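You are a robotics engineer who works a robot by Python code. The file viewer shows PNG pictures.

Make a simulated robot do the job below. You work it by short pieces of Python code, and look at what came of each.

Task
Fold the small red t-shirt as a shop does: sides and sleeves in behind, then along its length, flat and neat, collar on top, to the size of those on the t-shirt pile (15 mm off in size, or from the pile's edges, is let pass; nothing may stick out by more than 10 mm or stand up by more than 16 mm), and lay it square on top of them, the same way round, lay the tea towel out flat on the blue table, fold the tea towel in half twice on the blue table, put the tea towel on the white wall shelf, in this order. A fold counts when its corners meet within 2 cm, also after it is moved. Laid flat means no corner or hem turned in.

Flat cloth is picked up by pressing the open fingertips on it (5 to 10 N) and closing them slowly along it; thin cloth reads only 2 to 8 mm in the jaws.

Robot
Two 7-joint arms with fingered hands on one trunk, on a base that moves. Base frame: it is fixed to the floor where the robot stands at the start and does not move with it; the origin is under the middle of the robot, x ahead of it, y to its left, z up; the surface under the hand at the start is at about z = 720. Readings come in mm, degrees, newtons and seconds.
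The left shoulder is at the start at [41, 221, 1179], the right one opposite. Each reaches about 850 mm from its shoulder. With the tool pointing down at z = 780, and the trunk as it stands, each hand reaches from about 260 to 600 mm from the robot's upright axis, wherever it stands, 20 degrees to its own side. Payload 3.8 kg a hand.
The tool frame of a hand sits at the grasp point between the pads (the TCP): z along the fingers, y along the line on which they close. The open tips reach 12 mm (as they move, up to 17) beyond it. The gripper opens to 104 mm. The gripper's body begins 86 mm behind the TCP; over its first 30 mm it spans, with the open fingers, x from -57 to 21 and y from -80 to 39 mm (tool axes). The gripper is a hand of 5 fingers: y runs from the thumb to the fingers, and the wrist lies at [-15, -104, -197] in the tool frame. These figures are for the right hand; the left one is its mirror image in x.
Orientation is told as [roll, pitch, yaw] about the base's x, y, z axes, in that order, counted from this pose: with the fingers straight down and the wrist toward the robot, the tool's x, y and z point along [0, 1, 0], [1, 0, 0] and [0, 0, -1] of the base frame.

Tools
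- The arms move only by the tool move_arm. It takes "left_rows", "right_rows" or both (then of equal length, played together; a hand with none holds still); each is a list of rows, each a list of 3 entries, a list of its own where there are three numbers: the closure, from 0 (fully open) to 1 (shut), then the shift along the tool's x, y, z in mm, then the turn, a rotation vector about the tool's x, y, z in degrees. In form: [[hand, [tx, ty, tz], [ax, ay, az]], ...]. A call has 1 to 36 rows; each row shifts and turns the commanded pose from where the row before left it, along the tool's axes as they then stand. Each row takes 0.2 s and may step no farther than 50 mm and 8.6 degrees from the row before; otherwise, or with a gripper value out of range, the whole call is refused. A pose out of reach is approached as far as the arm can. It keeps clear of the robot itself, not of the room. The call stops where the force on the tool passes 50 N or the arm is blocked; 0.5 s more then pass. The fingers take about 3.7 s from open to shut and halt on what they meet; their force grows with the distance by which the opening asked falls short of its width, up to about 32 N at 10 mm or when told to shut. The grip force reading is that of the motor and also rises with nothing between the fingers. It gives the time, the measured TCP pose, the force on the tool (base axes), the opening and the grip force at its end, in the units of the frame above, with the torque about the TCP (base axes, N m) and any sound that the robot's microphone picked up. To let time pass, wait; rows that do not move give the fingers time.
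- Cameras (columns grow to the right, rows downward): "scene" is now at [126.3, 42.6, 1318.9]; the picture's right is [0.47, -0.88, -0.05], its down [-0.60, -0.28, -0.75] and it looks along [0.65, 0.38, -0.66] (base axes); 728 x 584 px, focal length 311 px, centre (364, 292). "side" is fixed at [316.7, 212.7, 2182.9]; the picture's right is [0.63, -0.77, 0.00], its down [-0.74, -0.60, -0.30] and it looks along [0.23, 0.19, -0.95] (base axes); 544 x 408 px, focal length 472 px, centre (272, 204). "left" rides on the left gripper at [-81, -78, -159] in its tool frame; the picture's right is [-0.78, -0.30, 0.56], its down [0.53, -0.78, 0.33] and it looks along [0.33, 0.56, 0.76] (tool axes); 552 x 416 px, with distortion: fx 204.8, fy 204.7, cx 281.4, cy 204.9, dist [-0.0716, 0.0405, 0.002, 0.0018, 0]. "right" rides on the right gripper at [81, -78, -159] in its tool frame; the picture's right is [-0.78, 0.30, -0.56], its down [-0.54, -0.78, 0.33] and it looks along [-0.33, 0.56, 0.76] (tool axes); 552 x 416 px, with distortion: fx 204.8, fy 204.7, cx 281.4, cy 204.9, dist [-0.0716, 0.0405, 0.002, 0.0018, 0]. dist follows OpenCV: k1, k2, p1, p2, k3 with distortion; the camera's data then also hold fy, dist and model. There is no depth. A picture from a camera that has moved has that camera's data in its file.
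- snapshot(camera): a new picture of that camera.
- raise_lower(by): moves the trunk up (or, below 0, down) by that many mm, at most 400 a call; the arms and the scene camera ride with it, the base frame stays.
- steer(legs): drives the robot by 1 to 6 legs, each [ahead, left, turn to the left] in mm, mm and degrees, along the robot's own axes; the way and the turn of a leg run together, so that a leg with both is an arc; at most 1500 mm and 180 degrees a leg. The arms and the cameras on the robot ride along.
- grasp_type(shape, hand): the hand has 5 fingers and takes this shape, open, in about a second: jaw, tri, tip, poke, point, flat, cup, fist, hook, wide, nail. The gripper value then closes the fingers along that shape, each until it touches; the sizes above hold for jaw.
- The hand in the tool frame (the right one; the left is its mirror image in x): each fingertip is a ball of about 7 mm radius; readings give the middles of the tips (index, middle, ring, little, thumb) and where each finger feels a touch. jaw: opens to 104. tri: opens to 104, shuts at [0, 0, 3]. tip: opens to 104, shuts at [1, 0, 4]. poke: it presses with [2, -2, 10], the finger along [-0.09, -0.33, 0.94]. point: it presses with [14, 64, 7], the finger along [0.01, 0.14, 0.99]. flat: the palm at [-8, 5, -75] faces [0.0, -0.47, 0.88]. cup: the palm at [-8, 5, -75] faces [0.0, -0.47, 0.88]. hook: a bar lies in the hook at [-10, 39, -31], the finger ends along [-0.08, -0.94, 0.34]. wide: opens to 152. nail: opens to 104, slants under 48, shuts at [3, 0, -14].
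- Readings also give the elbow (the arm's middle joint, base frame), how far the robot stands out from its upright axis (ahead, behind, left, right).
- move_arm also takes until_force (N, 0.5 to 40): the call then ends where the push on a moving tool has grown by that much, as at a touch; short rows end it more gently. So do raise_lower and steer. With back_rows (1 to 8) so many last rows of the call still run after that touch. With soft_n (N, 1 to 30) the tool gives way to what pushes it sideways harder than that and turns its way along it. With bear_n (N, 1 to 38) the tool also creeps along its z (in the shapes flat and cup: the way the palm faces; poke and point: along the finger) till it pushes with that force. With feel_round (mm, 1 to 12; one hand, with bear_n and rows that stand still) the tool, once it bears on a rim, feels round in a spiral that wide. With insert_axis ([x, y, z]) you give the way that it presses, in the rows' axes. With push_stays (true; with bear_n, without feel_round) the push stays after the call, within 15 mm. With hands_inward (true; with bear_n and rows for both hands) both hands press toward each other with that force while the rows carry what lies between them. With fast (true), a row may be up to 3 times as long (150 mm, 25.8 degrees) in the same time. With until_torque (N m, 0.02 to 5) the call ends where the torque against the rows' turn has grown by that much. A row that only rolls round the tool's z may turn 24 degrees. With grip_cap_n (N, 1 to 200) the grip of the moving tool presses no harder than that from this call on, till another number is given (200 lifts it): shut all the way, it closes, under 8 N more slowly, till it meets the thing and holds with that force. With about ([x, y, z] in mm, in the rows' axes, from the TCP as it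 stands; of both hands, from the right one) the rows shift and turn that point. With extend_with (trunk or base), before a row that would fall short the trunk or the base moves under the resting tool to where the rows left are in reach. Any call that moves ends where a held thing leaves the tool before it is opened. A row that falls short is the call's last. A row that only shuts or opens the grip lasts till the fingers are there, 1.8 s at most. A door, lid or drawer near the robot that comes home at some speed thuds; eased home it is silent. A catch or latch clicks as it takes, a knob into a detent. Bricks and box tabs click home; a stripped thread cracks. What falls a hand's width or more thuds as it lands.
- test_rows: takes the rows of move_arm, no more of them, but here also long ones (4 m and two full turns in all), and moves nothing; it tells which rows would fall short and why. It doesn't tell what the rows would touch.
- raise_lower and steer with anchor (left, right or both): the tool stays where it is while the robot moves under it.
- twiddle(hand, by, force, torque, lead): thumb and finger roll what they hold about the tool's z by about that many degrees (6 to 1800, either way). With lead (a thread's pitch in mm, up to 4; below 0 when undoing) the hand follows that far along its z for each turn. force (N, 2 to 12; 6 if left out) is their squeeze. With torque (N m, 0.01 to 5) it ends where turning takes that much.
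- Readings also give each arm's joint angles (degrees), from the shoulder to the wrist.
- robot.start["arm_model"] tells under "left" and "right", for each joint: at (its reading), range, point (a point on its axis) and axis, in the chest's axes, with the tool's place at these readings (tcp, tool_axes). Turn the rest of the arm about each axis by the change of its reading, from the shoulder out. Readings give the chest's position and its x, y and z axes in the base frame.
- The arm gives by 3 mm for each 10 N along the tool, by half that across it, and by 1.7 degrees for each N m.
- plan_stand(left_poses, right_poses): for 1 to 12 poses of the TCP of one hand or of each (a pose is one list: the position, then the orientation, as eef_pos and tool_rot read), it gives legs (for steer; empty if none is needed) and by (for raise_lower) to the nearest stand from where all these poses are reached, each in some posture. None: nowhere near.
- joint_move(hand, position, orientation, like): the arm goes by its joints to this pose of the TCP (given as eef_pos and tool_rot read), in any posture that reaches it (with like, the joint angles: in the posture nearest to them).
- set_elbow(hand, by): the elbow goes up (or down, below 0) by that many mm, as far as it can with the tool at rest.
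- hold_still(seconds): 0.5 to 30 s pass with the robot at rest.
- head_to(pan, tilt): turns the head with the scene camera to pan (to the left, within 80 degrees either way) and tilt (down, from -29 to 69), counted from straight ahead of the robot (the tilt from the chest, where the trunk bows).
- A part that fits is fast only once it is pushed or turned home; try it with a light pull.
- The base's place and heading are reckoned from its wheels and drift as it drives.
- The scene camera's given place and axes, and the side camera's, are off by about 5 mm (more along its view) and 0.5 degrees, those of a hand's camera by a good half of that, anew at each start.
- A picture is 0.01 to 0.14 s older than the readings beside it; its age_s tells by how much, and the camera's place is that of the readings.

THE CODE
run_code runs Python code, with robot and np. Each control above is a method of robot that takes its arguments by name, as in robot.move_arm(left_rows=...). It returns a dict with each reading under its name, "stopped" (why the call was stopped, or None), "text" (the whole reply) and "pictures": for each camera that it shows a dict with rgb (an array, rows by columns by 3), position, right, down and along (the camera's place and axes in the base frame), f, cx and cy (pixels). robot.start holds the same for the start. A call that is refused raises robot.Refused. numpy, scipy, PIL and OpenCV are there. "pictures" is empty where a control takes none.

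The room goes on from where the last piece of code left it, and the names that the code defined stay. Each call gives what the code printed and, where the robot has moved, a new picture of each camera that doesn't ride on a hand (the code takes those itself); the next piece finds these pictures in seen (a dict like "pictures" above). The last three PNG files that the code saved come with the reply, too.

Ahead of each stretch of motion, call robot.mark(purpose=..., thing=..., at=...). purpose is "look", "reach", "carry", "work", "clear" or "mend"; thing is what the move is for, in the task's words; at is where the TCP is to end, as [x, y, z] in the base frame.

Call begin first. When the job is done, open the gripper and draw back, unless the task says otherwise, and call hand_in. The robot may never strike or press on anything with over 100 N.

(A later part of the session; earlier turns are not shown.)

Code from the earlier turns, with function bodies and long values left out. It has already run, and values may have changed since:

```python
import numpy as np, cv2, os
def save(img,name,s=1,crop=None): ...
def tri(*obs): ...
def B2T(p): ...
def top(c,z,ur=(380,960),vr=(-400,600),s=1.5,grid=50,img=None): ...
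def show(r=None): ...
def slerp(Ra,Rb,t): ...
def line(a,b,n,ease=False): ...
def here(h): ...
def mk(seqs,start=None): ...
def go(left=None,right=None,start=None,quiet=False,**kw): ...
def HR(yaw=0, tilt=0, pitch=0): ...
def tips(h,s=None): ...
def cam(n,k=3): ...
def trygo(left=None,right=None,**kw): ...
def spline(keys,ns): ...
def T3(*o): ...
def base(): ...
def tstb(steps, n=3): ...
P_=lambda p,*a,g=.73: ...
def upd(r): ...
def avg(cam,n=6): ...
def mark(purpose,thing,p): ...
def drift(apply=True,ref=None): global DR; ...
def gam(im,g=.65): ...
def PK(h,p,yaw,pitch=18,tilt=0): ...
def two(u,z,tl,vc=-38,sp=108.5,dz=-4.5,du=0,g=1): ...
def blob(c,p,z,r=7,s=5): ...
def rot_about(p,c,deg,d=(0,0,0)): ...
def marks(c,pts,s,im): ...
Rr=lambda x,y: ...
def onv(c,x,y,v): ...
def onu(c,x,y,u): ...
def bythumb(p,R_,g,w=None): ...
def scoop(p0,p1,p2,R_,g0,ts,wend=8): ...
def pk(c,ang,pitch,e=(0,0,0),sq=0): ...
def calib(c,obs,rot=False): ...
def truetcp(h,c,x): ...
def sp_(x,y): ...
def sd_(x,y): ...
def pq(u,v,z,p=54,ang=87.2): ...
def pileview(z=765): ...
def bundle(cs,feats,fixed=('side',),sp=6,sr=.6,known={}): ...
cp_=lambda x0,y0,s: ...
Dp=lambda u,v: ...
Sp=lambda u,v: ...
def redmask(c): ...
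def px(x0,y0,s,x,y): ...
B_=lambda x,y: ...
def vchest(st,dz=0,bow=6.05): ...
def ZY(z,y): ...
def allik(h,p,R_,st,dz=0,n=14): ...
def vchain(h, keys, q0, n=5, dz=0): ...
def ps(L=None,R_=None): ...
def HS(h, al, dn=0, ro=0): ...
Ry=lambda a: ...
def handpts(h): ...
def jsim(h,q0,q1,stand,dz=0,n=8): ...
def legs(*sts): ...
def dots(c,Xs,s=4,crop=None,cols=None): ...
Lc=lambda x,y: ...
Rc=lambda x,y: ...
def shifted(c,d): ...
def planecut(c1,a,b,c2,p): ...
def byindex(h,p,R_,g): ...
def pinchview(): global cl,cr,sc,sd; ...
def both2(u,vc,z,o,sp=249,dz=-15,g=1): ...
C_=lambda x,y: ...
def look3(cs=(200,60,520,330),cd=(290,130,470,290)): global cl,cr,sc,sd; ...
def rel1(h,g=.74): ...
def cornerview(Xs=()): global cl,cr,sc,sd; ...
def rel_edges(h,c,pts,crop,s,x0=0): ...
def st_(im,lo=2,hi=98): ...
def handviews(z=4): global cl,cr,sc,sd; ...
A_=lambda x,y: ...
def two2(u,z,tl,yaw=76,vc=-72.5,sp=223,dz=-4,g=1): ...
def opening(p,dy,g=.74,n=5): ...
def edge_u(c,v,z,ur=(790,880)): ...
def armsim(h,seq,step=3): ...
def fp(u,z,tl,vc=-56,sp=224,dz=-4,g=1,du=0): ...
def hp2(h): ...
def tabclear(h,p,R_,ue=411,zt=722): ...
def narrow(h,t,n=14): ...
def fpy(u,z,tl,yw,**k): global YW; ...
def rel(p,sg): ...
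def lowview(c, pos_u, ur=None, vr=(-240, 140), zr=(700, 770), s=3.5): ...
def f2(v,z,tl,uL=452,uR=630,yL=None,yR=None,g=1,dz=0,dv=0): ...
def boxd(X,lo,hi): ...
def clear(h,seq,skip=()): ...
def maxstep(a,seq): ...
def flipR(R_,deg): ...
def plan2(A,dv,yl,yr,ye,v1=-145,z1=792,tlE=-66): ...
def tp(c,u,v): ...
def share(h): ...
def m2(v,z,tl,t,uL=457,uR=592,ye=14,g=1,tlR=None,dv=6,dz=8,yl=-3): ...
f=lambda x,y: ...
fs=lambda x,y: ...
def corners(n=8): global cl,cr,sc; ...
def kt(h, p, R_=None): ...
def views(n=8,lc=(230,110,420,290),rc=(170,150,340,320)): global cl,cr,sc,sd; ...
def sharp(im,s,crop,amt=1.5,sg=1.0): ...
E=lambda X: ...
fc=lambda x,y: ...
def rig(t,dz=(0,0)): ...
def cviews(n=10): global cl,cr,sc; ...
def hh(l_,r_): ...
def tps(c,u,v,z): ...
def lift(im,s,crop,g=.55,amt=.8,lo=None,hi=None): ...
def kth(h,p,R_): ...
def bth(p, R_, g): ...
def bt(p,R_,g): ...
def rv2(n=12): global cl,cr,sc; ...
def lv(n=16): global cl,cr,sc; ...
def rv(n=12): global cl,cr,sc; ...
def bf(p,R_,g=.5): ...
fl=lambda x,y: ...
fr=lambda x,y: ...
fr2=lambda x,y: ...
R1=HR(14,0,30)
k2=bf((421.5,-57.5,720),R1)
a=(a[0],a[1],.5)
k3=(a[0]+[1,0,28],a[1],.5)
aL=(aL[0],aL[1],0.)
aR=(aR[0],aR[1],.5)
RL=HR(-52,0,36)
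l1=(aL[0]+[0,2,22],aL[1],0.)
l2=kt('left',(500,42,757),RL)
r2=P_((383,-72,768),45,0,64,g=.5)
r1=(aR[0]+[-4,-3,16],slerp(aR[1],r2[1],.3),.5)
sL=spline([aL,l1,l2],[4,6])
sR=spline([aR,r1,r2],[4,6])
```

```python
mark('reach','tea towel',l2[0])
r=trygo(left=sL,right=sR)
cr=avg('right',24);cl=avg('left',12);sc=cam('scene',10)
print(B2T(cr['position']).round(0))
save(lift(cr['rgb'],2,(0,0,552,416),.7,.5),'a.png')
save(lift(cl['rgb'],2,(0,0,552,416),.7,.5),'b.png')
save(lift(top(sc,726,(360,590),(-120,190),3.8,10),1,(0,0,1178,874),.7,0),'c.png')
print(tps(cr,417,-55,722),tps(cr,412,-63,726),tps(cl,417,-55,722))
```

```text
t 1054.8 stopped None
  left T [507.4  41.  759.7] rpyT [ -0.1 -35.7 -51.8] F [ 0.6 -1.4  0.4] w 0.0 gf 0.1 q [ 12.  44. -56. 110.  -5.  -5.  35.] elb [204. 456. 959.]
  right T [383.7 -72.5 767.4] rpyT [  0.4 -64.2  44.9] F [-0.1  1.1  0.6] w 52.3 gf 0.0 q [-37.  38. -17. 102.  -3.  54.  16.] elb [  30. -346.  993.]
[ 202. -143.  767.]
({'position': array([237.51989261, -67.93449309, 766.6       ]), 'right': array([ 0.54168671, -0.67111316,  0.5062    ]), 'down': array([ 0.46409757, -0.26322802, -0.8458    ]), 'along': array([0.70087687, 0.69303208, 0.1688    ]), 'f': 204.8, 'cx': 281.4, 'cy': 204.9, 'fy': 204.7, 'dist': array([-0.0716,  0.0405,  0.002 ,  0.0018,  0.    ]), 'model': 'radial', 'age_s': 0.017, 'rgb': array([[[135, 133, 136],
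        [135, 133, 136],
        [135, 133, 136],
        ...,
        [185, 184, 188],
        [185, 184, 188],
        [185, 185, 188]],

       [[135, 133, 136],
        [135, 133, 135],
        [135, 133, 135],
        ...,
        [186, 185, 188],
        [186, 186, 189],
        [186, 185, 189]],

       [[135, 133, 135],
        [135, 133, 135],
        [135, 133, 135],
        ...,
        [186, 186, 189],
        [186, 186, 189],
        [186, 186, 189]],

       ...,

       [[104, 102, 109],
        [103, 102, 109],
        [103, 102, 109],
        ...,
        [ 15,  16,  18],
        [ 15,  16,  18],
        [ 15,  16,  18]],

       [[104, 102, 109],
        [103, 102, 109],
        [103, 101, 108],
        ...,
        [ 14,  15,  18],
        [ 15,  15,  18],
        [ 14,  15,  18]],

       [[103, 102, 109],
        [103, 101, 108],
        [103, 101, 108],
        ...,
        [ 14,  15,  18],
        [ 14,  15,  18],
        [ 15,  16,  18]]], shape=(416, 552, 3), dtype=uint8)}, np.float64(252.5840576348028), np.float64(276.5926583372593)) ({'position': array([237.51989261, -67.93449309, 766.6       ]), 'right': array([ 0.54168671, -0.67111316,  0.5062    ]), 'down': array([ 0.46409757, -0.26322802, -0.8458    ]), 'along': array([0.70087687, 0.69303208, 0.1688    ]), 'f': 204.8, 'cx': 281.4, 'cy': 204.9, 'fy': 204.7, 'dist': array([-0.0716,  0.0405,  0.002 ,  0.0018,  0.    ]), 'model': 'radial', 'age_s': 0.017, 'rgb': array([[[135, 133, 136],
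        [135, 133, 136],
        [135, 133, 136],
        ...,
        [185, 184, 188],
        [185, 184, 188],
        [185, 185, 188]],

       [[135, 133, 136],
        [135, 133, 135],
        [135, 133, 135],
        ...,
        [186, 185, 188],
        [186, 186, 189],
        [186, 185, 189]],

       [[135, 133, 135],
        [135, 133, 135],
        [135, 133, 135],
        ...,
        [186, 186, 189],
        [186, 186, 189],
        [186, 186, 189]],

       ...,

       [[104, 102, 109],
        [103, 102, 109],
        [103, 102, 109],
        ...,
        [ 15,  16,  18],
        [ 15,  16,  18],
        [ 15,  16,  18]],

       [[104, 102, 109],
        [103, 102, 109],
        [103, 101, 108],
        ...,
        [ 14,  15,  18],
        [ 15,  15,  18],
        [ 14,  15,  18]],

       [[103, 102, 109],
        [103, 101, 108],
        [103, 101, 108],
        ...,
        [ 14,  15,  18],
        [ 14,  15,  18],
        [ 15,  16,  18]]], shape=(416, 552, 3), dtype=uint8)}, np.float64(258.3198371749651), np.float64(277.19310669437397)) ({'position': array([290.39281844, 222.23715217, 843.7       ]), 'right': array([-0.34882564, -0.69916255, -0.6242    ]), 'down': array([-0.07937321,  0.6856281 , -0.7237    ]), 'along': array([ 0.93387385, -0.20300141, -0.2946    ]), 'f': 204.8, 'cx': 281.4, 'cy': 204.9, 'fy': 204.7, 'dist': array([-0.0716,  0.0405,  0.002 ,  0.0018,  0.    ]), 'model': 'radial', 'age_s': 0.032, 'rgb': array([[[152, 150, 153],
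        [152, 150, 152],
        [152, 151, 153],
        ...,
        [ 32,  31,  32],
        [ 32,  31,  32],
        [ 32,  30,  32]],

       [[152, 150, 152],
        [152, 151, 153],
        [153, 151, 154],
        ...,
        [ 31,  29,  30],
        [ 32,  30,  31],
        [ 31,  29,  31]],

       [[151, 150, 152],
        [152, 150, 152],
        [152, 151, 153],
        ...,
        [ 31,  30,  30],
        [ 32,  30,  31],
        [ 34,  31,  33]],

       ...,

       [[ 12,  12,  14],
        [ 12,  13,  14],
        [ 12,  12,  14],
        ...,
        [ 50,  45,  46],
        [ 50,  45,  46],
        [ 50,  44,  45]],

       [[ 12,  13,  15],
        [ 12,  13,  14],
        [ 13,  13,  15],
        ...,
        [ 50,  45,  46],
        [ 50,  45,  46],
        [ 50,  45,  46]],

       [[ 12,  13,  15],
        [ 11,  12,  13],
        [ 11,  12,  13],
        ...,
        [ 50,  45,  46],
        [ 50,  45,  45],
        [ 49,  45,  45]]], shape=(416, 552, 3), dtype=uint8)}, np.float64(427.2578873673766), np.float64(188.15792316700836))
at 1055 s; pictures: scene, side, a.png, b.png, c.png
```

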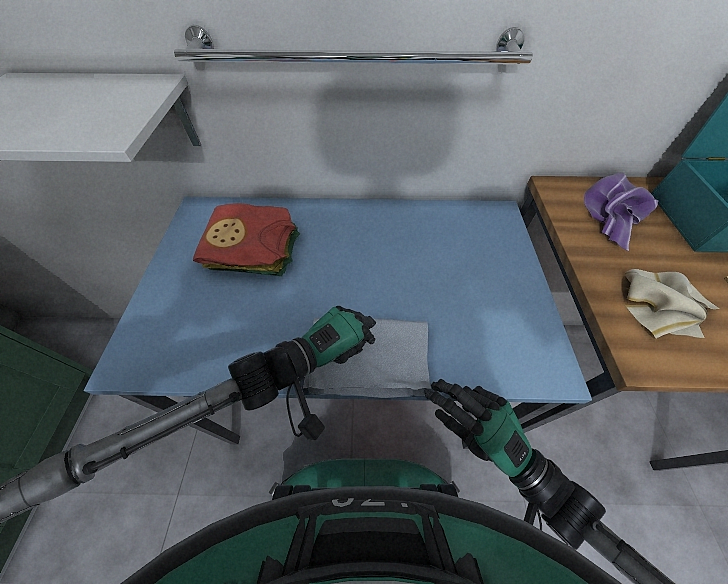

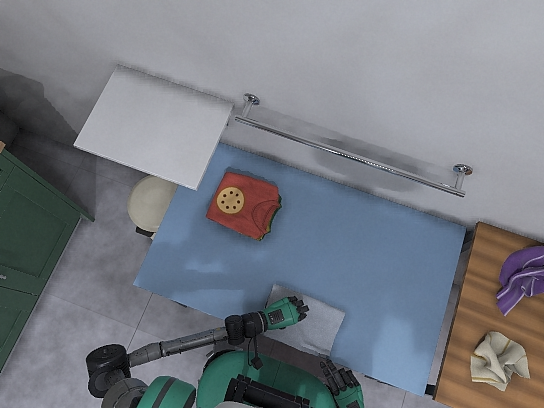

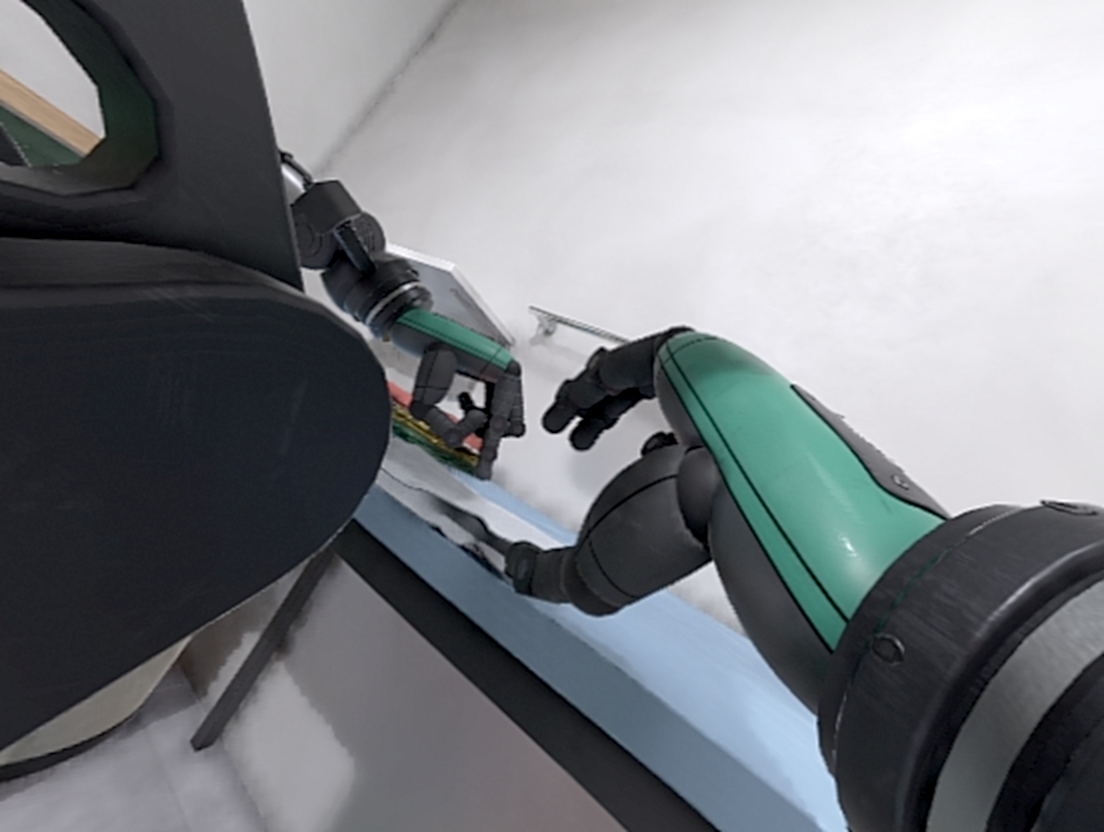

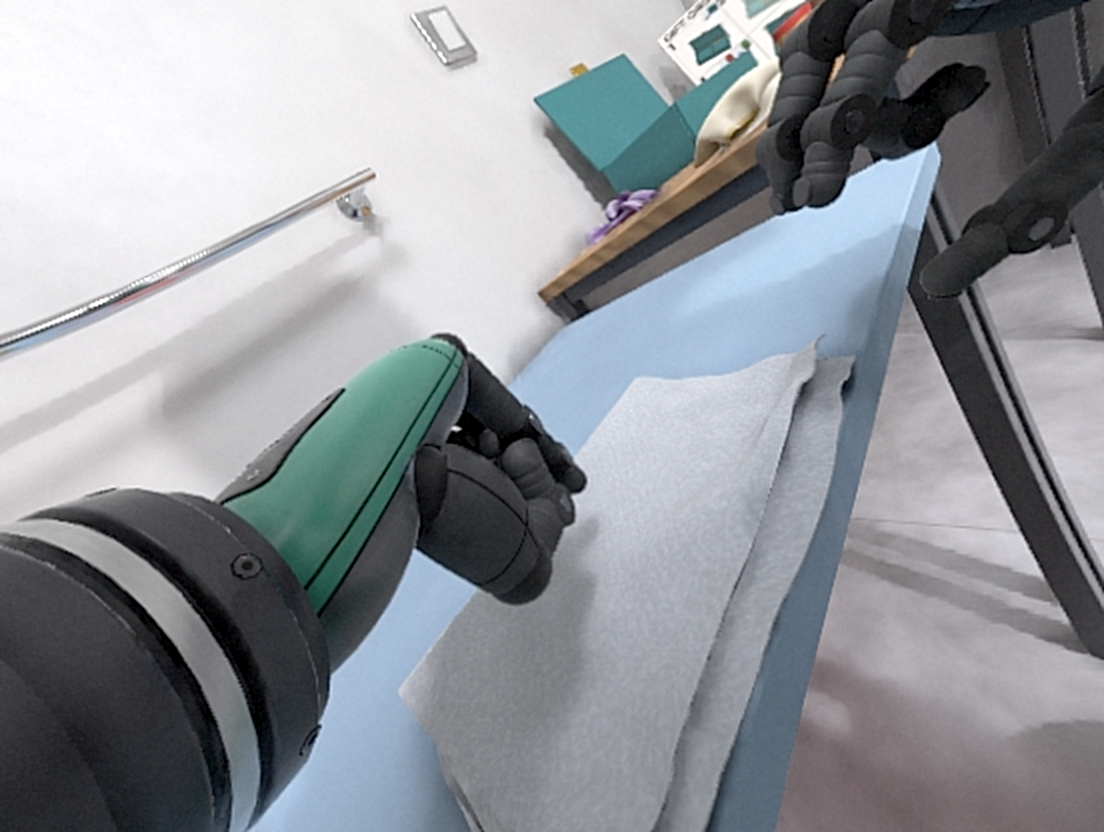

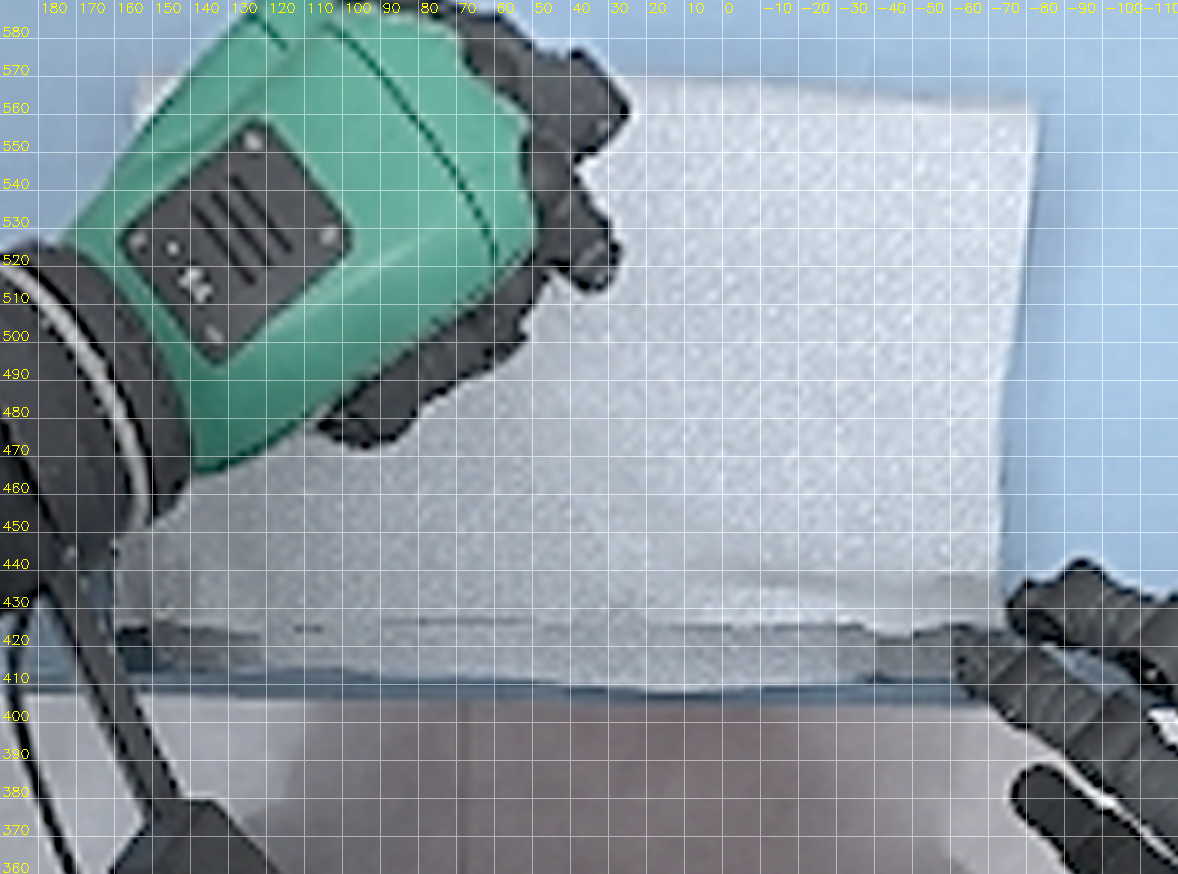

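```python
def pj(c,u,v,z): return tuple(np.round(tps(c,u,v,z)[1:],1))
cr=avg('right',40)
save(lift(cr['rgb'],14,(195,230,275,305),.55,.8),'a.png')
save(lift(cl['rgb'],14,(375,150,445,225),.6,.8),'b.png')
for p in ((417,-55,722),(417,-45,722),(412,-63,726),(424,-68,723),(421,-72,735),(410,-55,720),(410,-30,720)):
    x,y=pj(cr,*p);print(p,(x-195+.5)*14,(y-230+.5)*14)
```

```text
(417, -55, 722) 813.3999999999999 659.4000000000003
(417, -45, 722) 718.2000000000002 589.4000000000003
(412, -63, 726) 893.2000000000002 667.7999999999998
(424, -68, 723) 982.7999999999998 742.0
(421, -72, 735) 1089.2000000000003 631.4000000000003
(410, -55, 720) 761.6000000000001 679.0
(410, -30, 720) 526.3999999999999 504.0
at 1055 s; pictures: a.png, b.png
```

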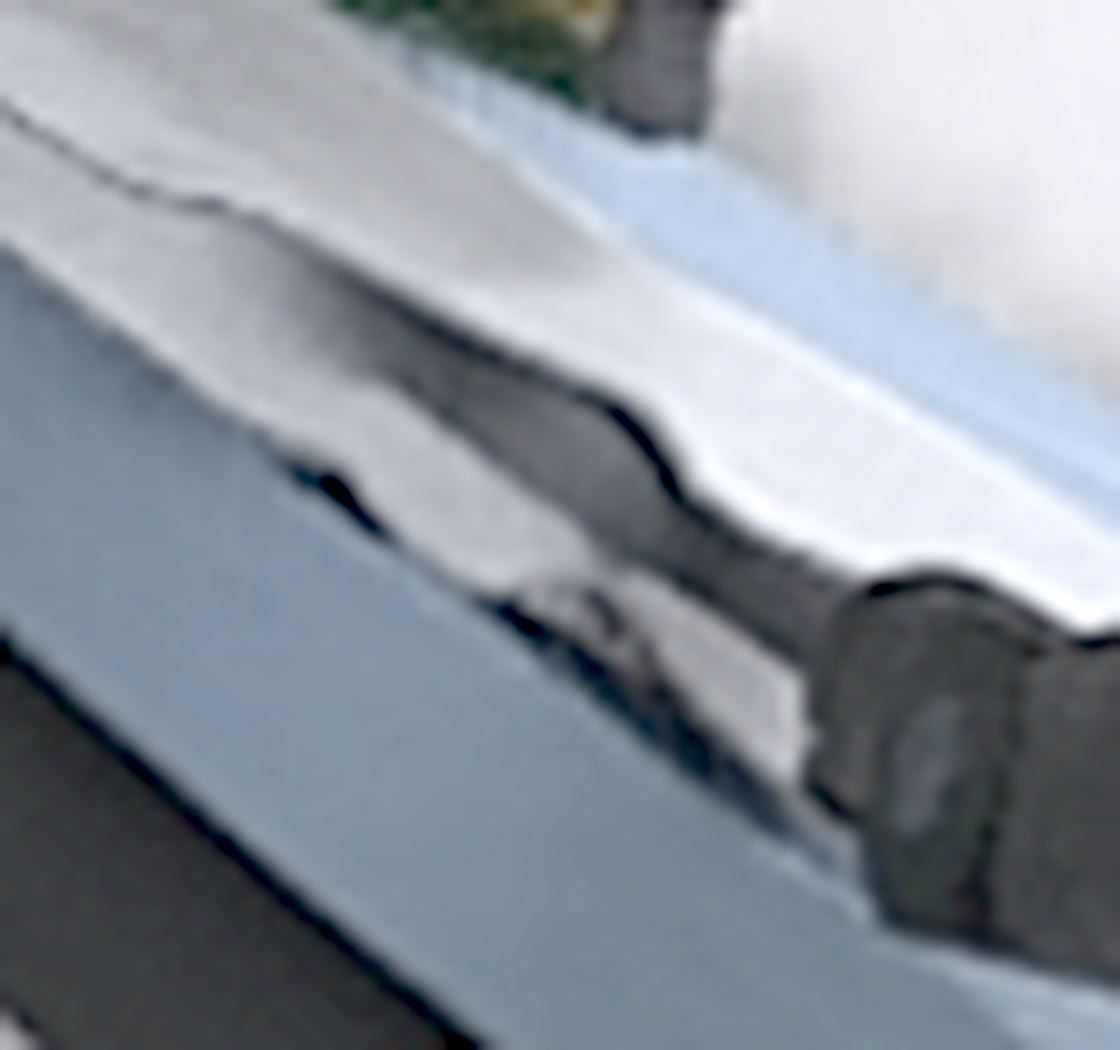

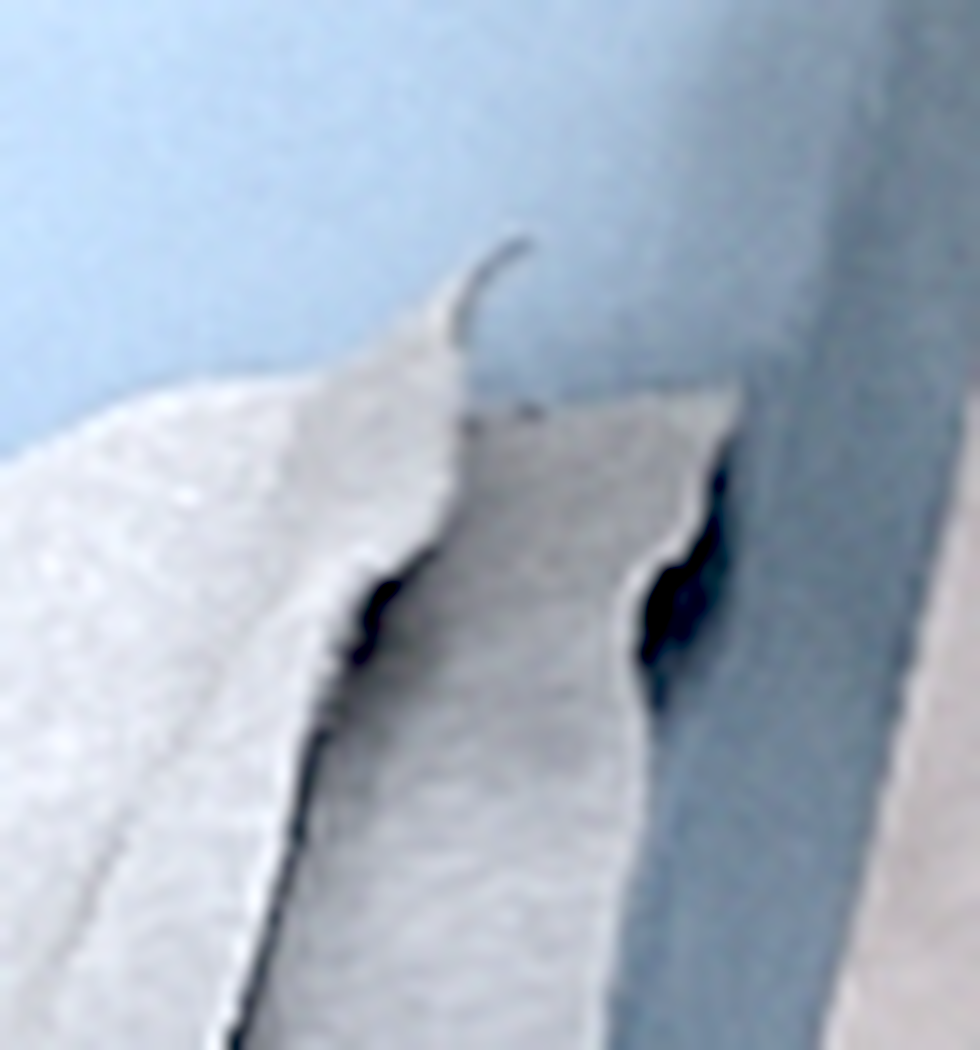

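```python
sc_free=sc
aL=here('left');aL=(aL[0],aL[1],0.)
k=kt('left',(500,42,726),RL)
mark('reach','tea towel',k[0])
r=go(left=line(aL,k,6),until_force=4)
print(tips('left').round(1), base())
```

```text
t 1056.8 stopped stopped in row 6 (left hand): the force on the tool changed by as much as was asked; the commanded pose now lies on the row's line, as far along as the tool got
  left T [501.8  43.6 733.9] rpyT [  0.3 -36.  -52.1] F [ 0.  -0.9  2.2] w 0.0 gf 0.0 q [  8.  41. -54. 106.  -7.  -1.  33.] elb [191. 446. 950.]
  right T [383.9 -72.6 767.4] rpyT [  0.4 -64.2  44.9] F [-0.1  1.   0.7] w 52.3 gf 0.1 q [-37.  38. -17. 102.  -3.  54.  16.] elb [  30. -346.  993.]
[[501.4  40.2 731.2]
 [489.7  73.3 769. ]
 [498.   89.5 774.8]
 [504.7  99.5 778.3]
 [481.   60.2 765.7]] [126.47909533  49.7239215    0.49528062]
at 1057 s; pictures: scene, side
```

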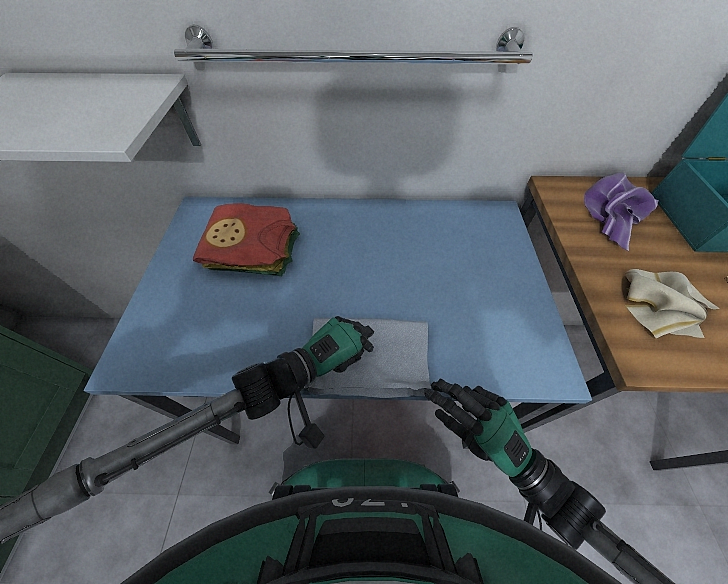

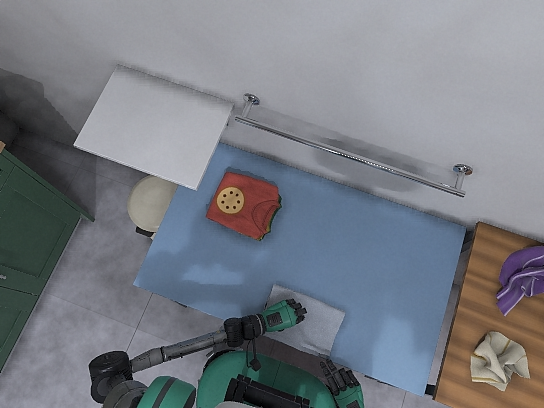

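```python
st=(83.5,49.7,.5)
def PL(p,y=-45,pt=66,g=.5): return P_(p,y,0,pt,g=g)
def PR(p,y=45,pt=66,g=.5): return P_(p,y,0,pt,g=g)
for yl,yr in ((-45,45),(-40,40),(-50,45)):
    print(yl,yr,tstb([(st,PL((420,120,790),yl,50),PR((345,-70,760),yr)),(st,PL((352,135,730),yl),PR((352,-50,722),yr)),(st,PL((399,118,724),yl),PR((399,-35,724),yr)),(st,PL((420,118,900),yl,54),PR((420,-35,900),yr,54))],3))
```

```text
-45 45 every row is in reach
-40 40 left hand would fall short: row 6 (row 6: the arm would meet the robot's body; short by 22.0 mm and 4.0 degrees; another posture of the arm reaches the last pose; with extend_with the robot looks for a place from which the rows are in reach)
-50 45 every row is in reach
at 1057 s; pictures: scene, side
```

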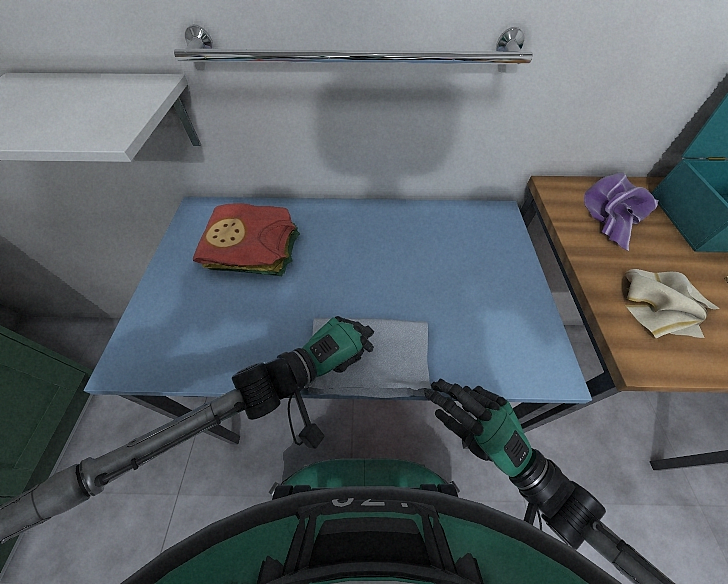

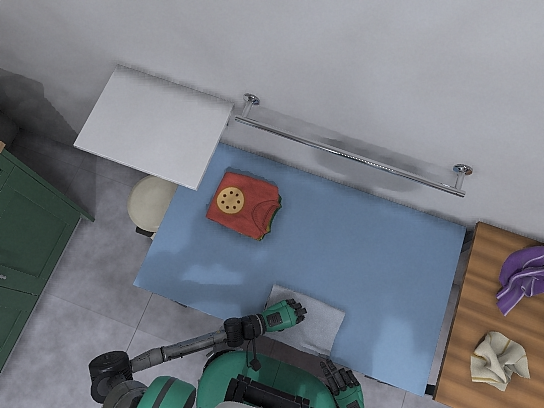

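```python
mark('work','tea towel',here('left')[0]+[-42,0,0])
r=upd(robot.steer(legs=[[-42,0,0]]));show();print(base(),tips('left')[0].round(1))
print(drift())
cr=avg('right',12);cl=avg('left',8);sc=cam('scene',8)
save(lift(cr['rgb'],7,(150,180,310,330),.6,.7),'a.png')
save(lift(cl['rgb'],2,(0,0,552,416),.7,.5),'b.png')
save(lift(top(sc,726,(330,560),(-120,190),3.8,10),1,(0,0,1178,874),.7,0),'c.png')
```

```text
t 1058.3 stopped None
  left T [460.   43.1 734.2] rpyT [  0.3 -36.  -52.1] F [ 0.2 -1.2  2.8] w 0.0 gf 0.0 q [  8.  41. -54. 106.  -7.  -1.  33.] elb [149. 445. 950.]
  right T [341.9 -72.9 767.4] rpyT [  0.5 -64.1  44.9] F [-0.7  0.9 -0.2] w 52.3 gf 0.0 q [-37.  38. -17. 102.  -3.  54.  16.] elb [ -12. -347.  993.]
[84.94752533 46.43322349  0.49528062] [459.3  39.4 731.4]
drift [-8.51 -0.99 -0.71] n 110 mad 2.81
[-8.50614105 -0.99337803 -0.70635893]
at 1059 s; pictures: scene, side, a.png, b.png, c.png
```

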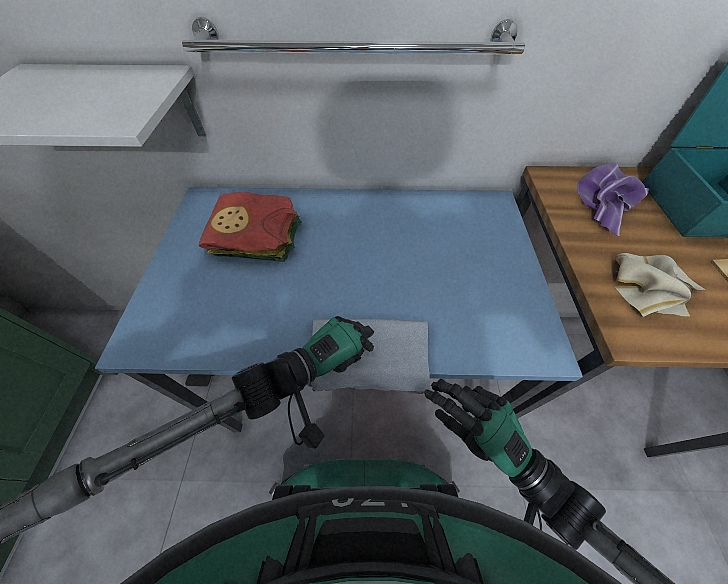

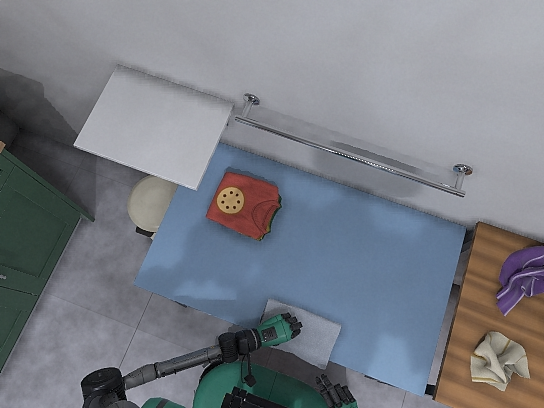

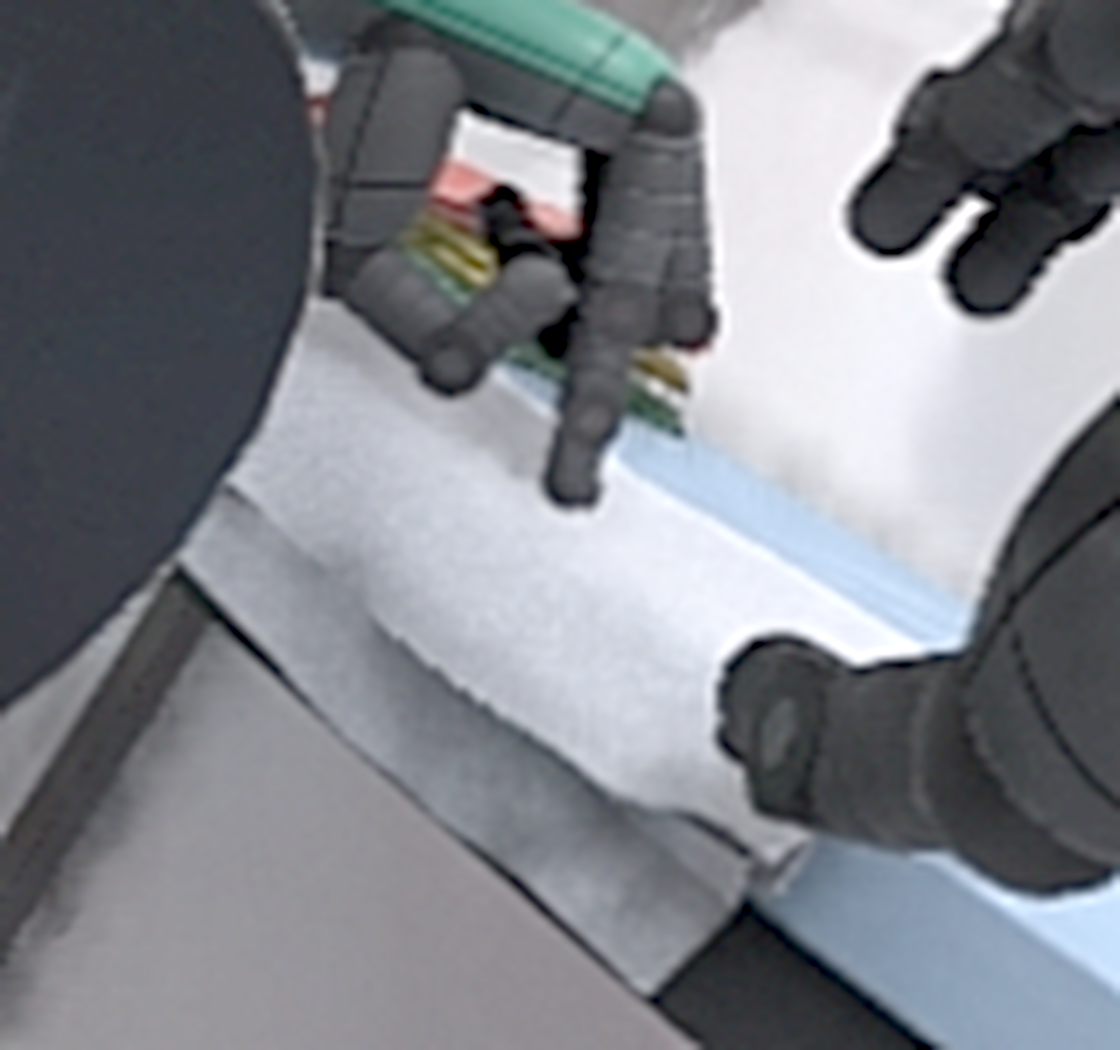

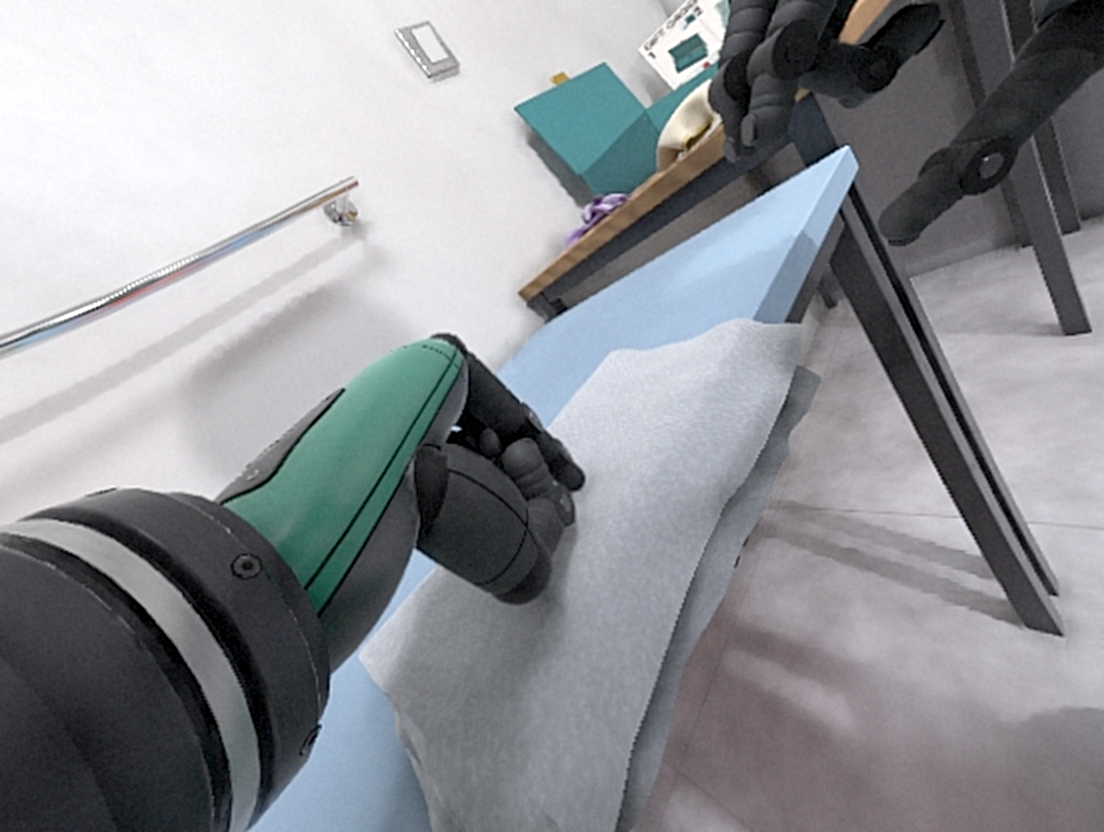

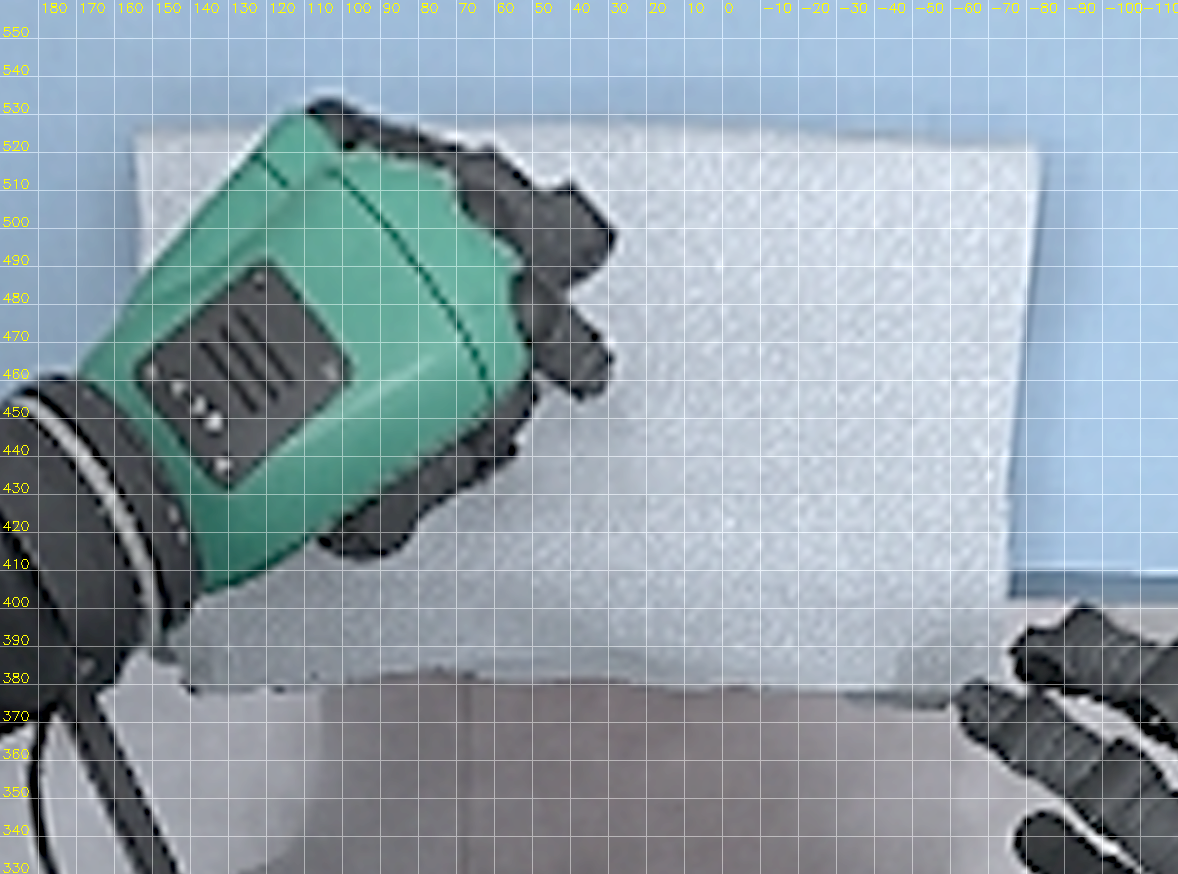

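```python
cr=avg('right',24);cl=avg('left',16)
save(lift(cr['rgb'],14,(215,270,290,340),.6,.8),'a.png')
save(lift(cl['rgb'],9,(330,140,440,260),.6,.8),'b.png')
print(B2T(cr['position']).round(0),B2T(cl['position']).round(0))
```

```text
[ 159. -144.  767.] [299. 116. 817.]
at 1059 s; pictures: a.png, b.png
```

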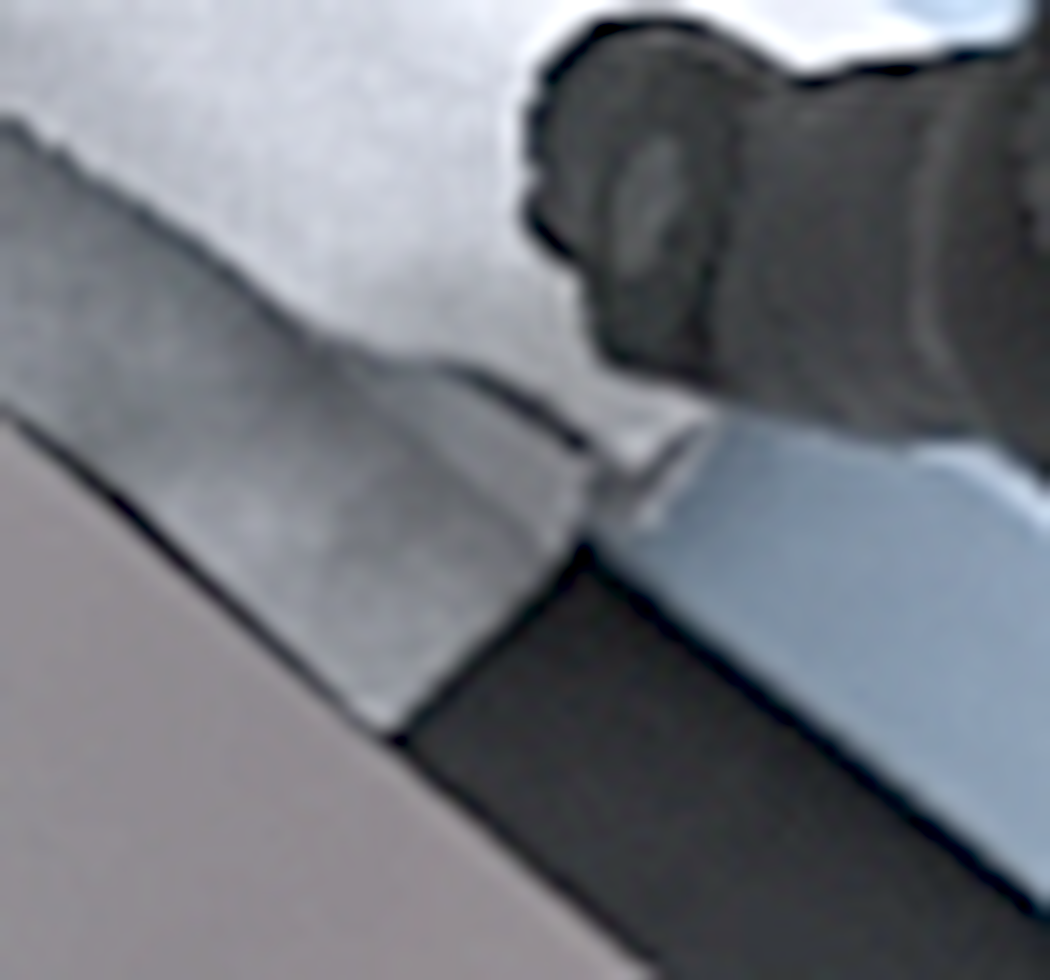

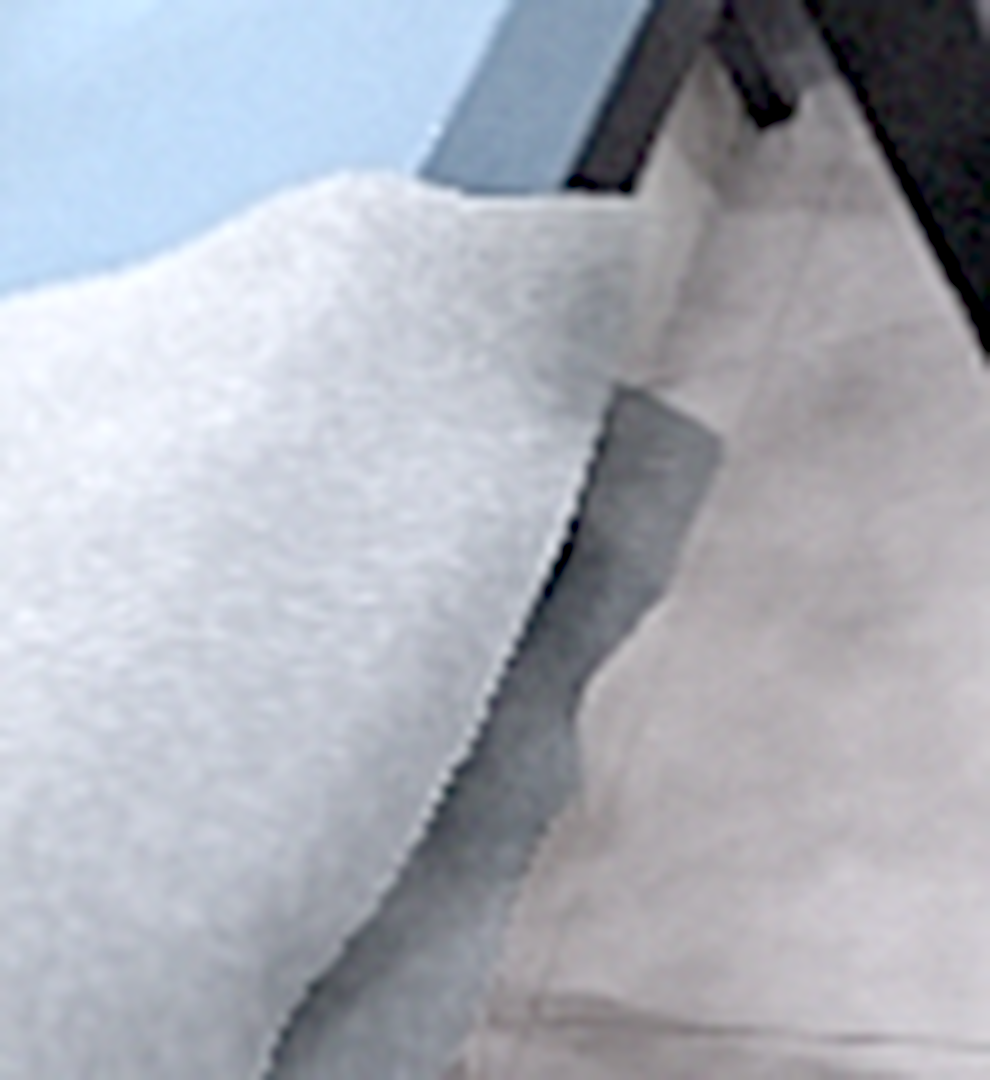

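```python
def T2(a,b):
    o=tri(a,b);return o
print('L3',tri((cr,*px(215,270,14,395,730)),(cl,*px(330,140,9,722,440))))
print('L4',tri((cr,*px(215,270,14,635,470)),(cl,*px(330,140,9,640,205))))
for p in ((410,-70,720),(410,-100,720),(410,-150,720),(410,-100,697)):
    x,y=pj(cr,*p);x2,y2=pj(cl,*p);print(p,round((x-215+.5)*14),round((y-270+.5)*14),'|',round((x2-330+.5)*9),round((y2-140+.5)*9))
```

```text
L3 (array([391.2,  62.5, 679.8]), [6.5, 6.5])
L4 (array([391.8,  55.7, 707.8]), [7.2, 7.2])
(410, -70, 720) 811 221 | 432 263
(410, -100, 720) 1100 426 | 502 124
(410, -150, 720) 1652 812 | 600 -68
(410, -100, 697) 960 680 | 588 266
at 1059 s; pictures: none, as the robot has not moved
```

```python
aR=here('right');aR=(aR[0],aR[1],.5)
RR_=HR(45,0,68)
k1=bt((340,-72,690),RR_,.3);k2=bt((360,-58,664),RR_,.25);k3=bt((388,-38,662),RR_,.25)
s=spline([aR,k1,k2,k3],[4,3,4])
s=[(p[0],p[1],g) for p,g in zip(s,[.44,.38,.32,.26,.25,.25,.25,.25,.25,.25,.25])]
print(maxstep(aR,s))
for p in s:
    w=np.interp(p[2],[.15,.72],[90,29]);print((p[0]+p[1]@np.array([0,-(7+w/2),3])).round(0),(p[0]+p[1]@np.array([0,(7+w/2),3])).round(0))
mark('reach','tea towel',k3[0])
r=trygo(right=s)
print(tips('right').round(1))
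cr=avg('right',16);cl=avg('left',12);sc=cam('scene',6)
save(lift(cr['rgb'],7,(160,190,320,330),.6,.7),'a.png')
save(lift(cl['rgb'],7,(320,110,480,280),.6,.7),'b.png')
```

```text
(np.float64(13.1), np.float64(1.0))
[334. -80. 727.] [356. -59. 793.]
[335. -78. 714.] [358. -56. 787.]
[337. -76. 701.] [361. -52. 780.]
[340. -72. 688.] [364. -48. 773.]
[345. -68. 678.] [369. -44. 764.]
[352. -63. 669.] [377. -38. 755.]
[360. -58. 664.] [385. -33. 750.]
[368. -52. 663.] [393. -28. 750.]
[377. -46. 663.] [401. -21. 749.]
[384. -41. 662.] [409. -16. 749.]
[388. -38. 662.] [413. -13. 748.]
t 1061.8 stopped None
  left T [459.5  43.  734.6] rpyT [  0.3 -35.9 -52.1] F [ 0.3 -1.   1.7] w 0.0 gf 0.1 q [  9.  41. -54. 106.  -7.  -1.  33.] elb [149. 446. 950.]
  right T [398.4 -27.4 706.3] rpyT [ -0.  -68.1  45.1] F [-0.9  0.6  0.5] w 78.0 gf 0.0 q [-17.  26. -27.  79.  -7.  60.  16.] elb [  48. -287.  925.]
[[406.6  -6.3 747.6]
 [419.8 -18.7 747.7]
 [377.8 -83.8 720.8]
 [381.5 -95.3 721.5]
 [388.4 -38.  662.1]]
at 1062 s; pictures: scene, side, a.png, b.png
```

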